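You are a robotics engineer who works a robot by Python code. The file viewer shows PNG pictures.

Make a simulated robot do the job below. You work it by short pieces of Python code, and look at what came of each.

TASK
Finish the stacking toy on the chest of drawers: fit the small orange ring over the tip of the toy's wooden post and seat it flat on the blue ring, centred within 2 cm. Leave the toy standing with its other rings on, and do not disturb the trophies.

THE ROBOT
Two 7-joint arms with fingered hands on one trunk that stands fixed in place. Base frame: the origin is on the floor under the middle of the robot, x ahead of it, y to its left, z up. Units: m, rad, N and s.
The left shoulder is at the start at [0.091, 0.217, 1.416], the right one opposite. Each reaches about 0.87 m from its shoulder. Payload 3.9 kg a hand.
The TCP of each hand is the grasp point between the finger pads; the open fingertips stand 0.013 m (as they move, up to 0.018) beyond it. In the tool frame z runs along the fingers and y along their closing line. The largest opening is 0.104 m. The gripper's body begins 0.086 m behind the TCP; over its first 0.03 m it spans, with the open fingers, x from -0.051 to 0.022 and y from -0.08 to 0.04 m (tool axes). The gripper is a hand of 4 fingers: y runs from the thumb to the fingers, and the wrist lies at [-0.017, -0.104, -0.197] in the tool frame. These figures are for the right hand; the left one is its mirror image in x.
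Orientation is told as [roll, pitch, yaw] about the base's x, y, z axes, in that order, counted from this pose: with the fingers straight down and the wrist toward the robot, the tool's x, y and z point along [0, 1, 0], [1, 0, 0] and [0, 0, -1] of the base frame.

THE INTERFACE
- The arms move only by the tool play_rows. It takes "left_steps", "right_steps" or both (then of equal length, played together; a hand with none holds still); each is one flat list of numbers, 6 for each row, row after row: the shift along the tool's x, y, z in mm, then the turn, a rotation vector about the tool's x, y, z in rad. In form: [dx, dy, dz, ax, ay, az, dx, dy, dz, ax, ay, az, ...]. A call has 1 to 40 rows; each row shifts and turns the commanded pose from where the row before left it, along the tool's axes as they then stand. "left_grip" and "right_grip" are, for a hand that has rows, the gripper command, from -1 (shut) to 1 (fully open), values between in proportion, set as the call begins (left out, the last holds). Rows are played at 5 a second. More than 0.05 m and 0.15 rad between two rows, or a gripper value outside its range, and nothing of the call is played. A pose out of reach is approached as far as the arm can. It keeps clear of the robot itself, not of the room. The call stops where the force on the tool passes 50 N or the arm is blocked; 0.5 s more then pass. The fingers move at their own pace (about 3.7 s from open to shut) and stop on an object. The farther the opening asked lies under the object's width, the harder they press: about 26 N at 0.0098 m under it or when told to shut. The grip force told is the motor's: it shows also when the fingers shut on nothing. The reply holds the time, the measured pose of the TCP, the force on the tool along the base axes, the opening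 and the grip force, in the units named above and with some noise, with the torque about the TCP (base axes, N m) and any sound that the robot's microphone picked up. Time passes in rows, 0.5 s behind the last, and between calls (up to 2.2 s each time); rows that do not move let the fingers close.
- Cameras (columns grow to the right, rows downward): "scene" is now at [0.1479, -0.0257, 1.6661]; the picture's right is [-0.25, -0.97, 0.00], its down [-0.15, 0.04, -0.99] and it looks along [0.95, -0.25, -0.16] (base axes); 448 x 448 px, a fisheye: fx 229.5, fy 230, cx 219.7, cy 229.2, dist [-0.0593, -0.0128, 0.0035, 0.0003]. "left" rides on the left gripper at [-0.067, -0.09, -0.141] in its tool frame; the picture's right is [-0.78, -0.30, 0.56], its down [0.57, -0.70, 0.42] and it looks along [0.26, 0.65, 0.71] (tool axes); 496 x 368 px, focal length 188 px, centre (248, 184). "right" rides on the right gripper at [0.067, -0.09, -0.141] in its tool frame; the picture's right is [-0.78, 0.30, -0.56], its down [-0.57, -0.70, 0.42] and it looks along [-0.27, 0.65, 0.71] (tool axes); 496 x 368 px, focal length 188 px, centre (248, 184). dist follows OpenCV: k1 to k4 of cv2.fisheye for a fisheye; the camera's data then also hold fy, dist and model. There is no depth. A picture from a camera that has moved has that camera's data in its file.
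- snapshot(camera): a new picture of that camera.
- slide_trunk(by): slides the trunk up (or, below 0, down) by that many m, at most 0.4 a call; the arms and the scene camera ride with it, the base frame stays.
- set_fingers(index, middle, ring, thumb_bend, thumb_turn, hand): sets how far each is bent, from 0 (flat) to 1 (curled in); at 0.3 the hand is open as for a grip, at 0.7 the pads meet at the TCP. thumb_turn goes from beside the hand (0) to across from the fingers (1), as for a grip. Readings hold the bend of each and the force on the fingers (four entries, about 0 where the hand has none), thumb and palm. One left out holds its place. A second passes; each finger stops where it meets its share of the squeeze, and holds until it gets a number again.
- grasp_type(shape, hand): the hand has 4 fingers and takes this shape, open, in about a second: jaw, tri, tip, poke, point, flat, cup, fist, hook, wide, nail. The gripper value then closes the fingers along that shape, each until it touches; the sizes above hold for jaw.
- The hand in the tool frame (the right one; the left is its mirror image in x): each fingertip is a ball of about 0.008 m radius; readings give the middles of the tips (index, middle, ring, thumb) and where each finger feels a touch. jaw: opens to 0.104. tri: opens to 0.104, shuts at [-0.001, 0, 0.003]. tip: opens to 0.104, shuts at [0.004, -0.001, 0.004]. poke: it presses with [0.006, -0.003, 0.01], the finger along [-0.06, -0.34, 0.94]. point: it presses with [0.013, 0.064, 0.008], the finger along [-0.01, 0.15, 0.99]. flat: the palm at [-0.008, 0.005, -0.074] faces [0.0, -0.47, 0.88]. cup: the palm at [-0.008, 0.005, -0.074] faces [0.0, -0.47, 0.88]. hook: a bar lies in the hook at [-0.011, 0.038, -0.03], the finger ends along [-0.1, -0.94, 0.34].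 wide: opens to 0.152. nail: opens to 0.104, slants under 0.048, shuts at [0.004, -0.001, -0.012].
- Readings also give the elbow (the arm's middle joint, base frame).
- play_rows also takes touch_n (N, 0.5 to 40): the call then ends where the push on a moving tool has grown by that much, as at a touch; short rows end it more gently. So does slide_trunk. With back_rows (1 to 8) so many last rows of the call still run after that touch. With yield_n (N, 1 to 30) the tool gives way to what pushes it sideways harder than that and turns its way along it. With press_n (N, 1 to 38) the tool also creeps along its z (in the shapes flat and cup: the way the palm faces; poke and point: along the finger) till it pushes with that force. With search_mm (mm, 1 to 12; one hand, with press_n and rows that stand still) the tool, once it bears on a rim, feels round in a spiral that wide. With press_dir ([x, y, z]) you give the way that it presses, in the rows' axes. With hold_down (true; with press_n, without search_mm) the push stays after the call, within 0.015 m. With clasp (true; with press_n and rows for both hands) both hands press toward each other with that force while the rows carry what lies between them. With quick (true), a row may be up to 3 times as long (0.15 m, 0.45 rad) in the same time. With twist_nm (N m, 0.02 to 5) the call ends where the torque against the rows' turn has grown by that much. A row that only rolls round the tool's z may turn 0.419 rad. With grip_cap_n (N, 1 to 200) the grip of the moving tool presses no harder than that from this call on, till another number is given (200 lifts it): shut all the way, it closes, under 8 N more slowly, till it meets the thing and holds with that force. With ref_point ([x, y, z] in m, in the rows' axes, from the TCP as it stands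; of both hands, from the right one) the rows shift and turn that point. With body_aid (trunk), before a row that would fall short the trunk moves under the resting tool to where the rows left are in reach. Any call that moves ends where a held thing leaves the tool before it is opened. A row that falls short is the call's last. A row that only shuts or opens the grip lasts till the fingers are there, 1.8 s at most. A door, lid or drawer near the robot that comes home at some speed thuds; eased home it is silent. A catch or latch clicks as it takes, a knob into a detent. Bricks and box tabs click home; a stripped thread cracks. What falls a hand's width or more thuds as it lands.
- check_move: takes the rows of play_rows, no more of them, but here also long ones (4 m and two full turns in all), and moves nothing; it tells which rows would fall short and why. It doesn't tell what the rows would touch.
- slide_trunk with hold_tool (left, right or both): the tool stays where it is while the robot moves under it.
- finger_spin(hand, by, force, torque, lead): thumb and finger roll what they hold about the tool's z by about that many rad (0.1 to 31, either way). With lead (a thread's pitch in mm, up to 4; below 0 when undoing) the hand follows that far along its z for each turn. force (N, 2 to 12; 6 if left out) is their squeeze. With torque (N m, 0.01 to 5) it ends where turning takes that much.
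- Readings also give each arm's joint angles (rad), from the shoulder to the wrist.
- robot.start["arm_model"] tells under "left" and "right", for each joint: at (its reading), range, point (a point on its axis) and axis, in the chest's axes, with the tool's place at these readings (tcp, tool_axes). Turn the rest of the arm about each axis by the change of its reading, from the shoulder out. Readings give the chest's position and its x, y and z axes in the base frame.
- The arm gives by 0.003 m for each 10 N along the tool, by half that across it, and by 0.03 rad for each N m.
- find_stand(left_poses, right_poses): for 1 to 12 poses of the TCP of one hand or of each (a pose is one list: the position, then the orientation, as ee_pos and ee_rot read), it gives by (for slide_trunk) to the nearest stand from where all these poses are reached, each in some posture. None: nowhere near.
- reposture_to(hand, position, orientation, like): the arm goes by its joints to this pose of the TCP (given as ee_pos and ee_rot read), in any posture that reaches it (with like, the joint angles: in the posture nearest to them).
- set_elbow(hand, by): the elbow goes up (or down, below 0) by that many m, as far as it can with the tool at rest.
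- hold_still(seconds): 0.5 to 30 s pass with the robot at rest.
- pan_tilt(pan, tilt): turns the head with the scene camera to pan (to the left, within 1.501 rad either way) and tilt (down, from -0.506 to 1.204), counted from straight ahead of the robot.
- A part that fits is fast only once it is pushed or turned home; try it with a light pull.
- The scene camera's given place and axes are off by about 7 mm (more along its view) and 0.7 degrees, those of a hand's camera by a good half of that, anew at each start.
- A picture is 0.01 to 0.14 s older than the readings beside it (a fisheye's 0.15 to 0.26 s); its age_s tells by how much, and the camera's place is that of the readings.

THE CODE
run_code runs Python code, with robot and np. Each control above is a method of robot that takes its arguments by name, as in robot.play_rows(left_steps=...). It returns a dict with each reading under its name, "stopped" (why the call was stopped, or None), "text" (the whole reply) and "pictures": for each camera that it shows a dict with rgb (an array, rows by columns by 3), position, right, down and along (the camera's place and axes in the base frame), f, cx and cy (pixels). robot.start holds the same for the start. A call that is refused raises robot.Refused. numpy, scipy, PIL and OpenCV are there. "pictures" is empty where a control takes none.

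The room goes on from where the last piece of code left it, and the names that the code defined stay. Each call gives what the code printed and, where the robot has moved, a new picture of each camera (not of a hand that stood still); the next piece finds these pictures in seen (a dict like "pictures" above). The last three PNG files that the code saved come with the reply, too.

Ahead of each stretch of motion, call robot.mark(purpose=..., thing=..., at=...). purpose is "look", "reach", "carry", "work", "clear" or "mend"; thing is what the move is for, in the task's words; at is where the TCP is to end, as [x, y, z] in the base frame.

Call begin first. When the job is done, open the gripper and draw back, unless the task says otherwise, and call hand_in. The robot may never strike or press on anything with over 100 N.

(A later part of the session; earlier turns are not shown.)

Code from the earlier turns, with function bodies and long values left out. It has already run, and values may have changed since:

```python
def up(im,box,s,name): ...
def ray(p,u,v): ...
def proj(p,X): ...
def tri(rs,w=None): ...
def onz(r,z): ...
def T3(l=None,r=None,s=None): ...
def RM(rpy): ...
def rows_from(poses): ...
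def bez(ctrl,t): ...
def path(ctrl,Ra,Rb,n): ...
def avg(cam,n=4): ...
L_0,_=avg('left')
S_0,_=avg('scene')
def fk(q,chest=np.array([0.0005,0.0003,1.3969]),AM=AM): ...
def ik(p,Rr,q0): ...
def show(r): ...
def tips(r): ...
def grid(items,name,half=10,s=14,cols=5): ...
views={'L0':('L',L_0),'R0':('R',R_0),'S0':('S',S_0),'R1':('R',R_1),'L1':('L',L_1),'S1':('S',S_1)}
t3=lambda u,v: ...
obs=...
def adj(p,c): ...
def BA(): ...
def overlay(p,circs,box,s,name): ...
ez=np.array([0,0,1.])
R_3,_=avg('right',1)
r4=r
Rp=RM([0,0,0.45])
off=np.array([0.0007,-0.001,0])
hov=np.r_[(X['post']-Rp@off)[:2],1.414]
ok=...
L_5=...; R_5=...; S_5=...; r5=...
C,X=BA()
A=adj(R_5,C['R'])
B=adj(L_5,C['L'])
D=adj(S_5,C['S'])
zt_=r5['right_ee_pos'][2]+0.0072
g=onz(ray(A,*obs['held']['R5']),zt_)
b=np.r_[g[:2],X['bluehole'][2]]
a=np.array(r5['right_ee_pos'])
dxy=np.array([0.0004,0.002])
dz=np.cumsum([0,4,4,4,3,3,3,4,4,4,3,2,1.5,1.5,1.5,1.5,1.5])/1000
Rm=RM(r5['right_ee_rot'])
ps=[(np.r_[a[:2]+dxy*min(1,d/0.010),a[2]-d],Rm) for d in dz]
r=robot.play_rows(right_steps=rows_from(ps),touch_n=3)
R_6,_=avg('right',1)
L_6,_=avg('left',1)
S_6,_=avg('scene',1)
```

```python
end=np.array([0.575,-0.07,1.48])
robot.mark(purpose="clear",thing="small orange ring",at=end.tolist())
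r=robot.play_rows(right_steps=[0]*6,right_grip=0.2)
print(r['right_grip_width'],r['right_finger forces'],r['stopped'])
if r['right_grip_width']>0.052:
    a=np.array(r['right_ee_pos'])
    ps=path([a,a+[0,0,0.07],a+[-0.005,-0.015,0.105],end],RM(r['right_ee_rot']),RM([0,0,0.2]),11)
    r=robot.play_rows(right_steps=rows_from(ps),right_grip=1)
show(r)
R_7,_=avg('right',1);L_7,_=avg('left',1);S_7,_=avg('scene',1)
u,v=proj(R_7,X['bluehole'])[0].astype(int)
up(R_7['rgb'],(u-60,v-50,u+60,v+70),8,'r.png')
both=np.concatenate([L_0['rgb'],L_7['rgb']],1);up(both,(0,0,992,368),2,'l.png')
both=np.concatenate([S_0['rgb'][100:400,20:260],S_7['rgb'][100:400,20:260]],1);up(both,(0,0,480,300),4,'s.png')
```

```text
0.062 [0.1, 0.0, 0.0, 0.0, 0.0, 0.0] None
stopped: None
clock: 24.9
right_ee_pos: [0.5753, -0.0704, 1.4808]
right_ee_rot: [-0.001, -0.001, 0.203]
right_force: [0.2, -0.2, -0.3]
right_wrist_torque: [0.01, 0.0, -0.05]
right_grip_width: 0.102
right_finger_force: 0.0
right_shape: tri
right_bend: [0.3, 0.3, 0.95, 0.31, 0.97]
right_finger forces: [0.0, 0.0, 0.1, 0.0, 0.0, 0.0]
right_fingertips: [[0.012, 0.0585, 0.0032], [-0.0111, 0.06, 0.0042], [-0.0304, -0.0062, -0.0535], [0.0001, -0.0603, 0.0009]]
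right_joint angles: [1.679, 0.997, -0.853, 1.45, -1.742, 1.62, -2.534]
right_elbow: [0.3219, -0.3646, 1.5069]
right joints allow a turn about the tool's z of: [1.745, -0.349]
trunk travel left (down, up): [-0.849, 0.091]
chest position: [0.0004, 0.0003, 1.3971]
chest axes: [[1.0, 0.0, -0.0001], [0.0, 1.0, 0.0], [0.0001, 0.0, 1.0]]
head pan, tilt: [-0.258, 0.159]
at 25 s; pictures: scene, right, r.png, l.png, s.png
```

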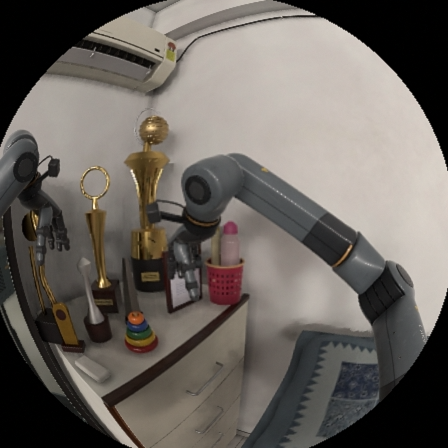

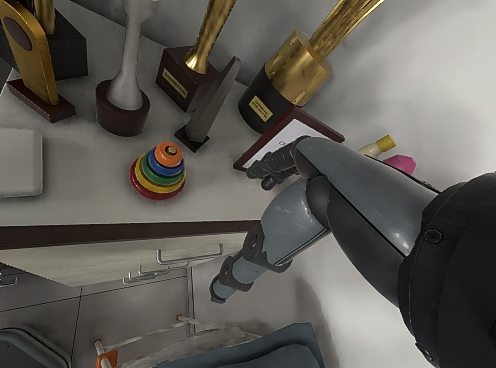

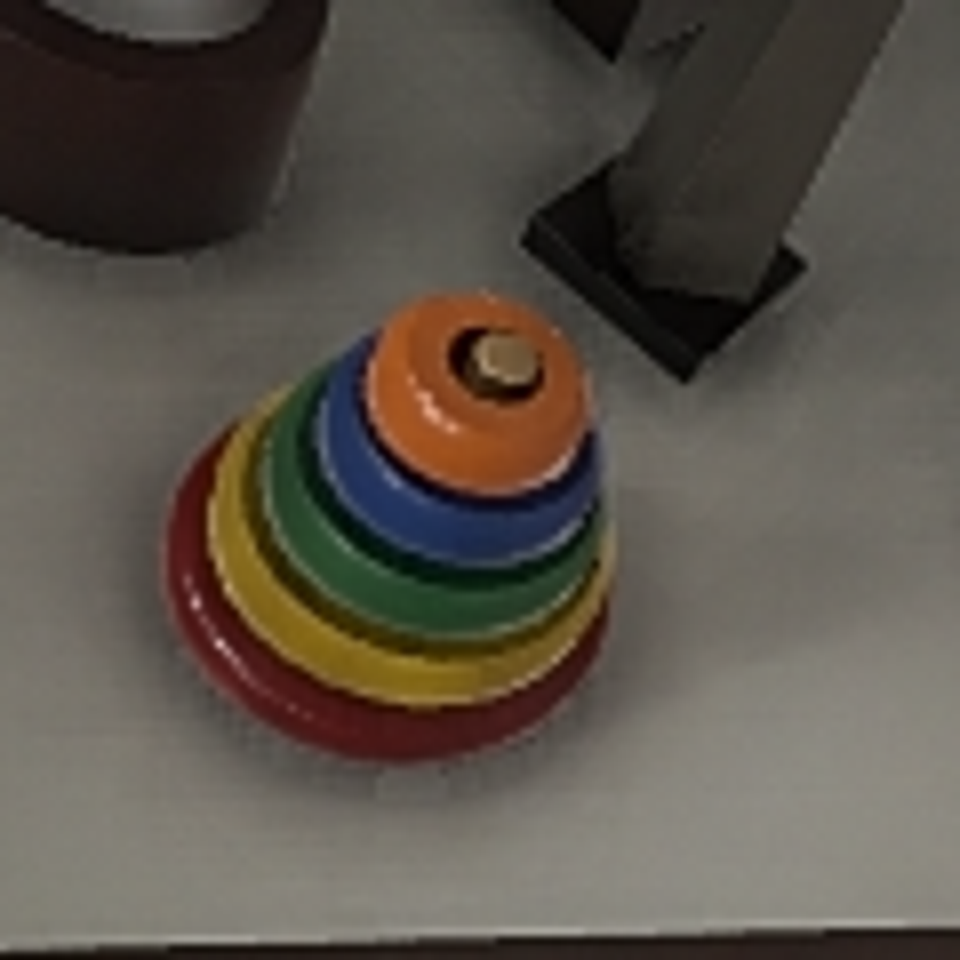

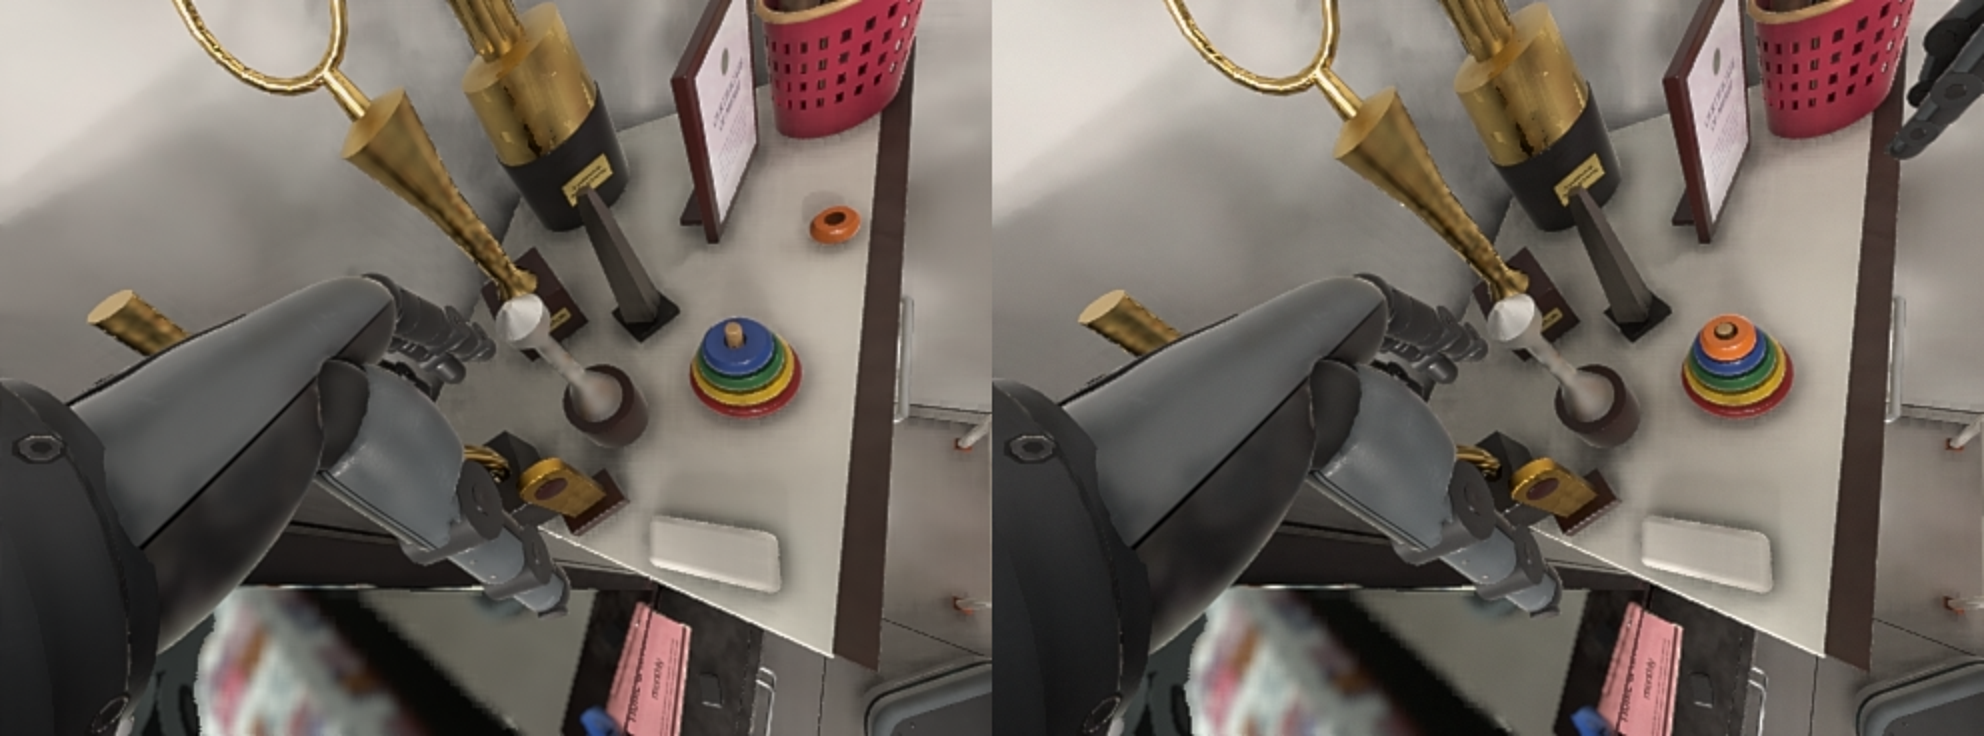

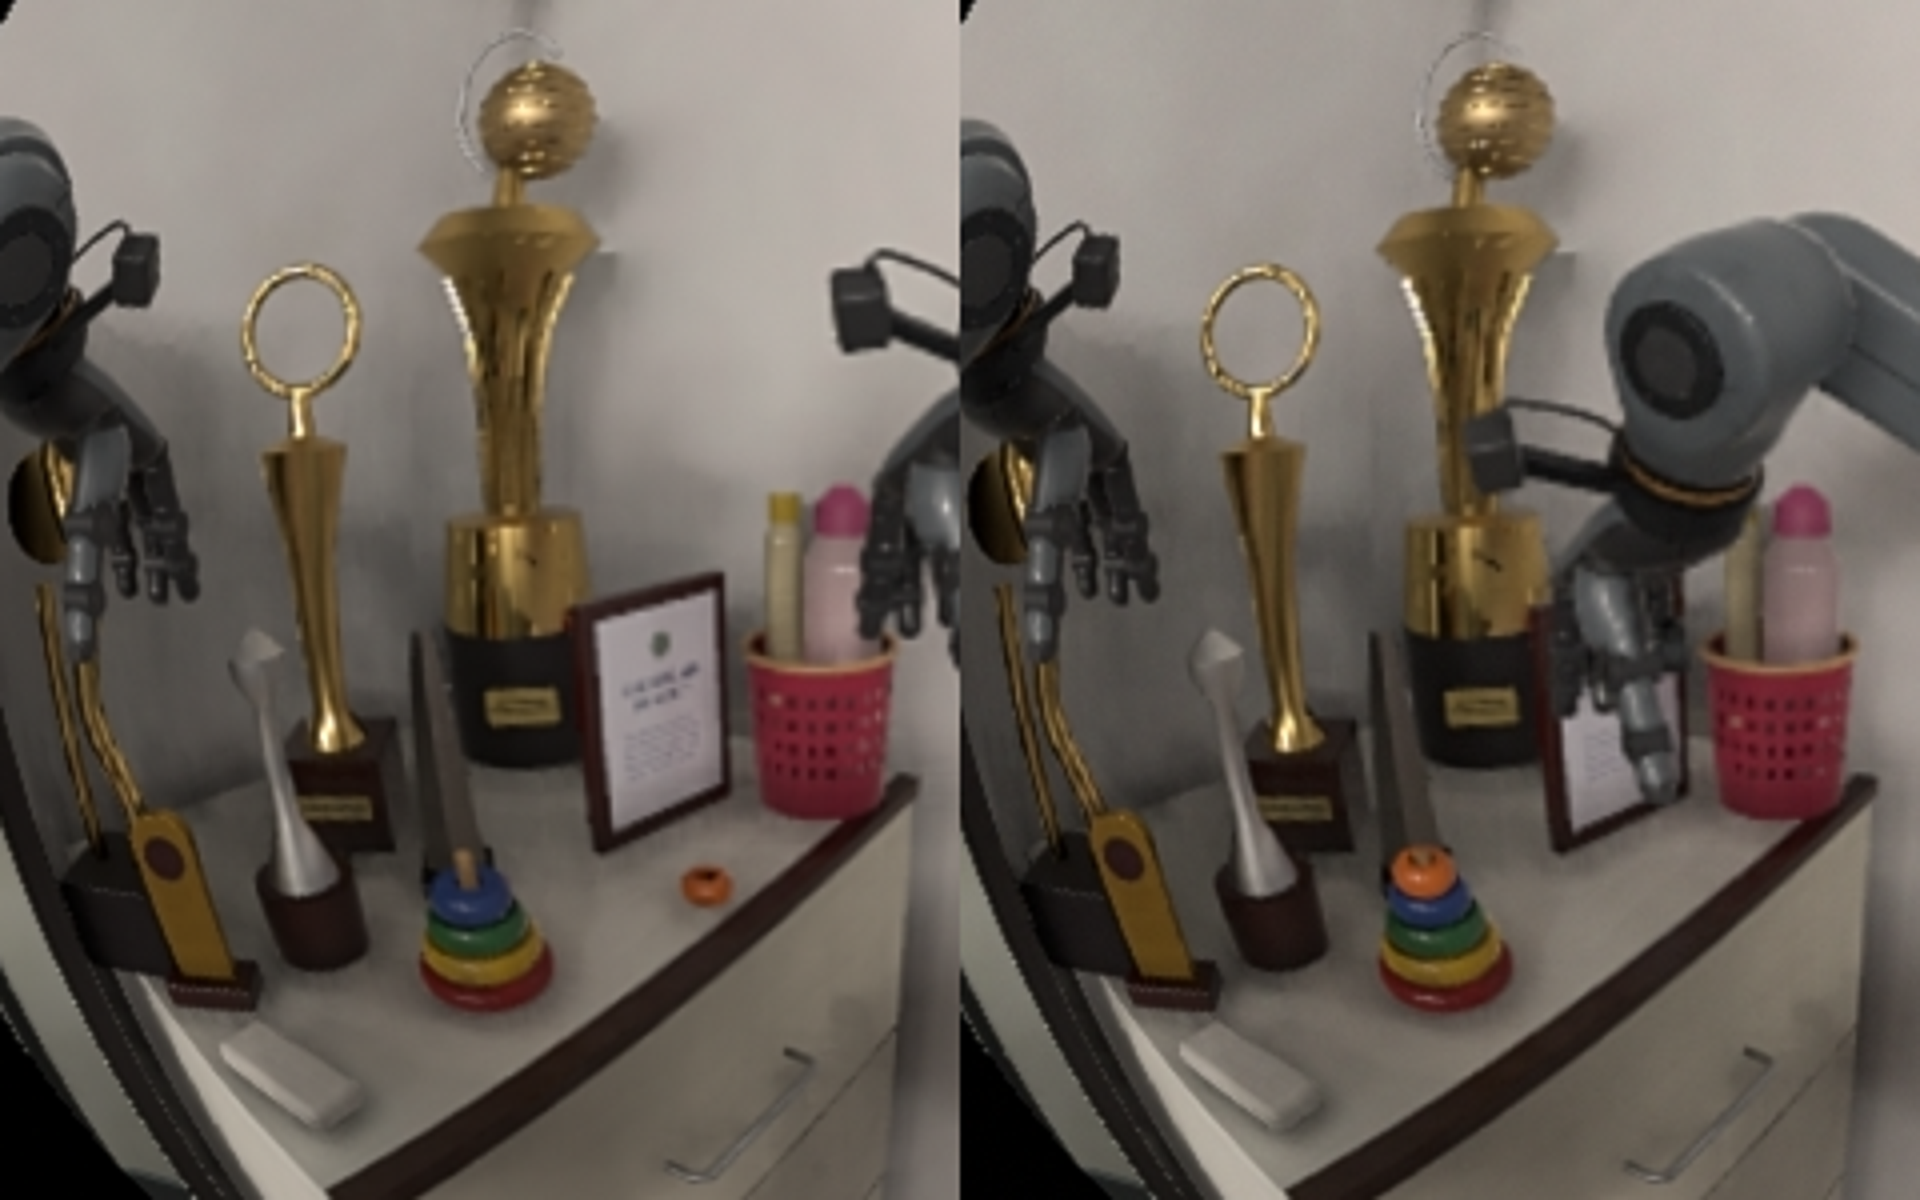

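Request:
hand_in()

```text
Handed in.
```

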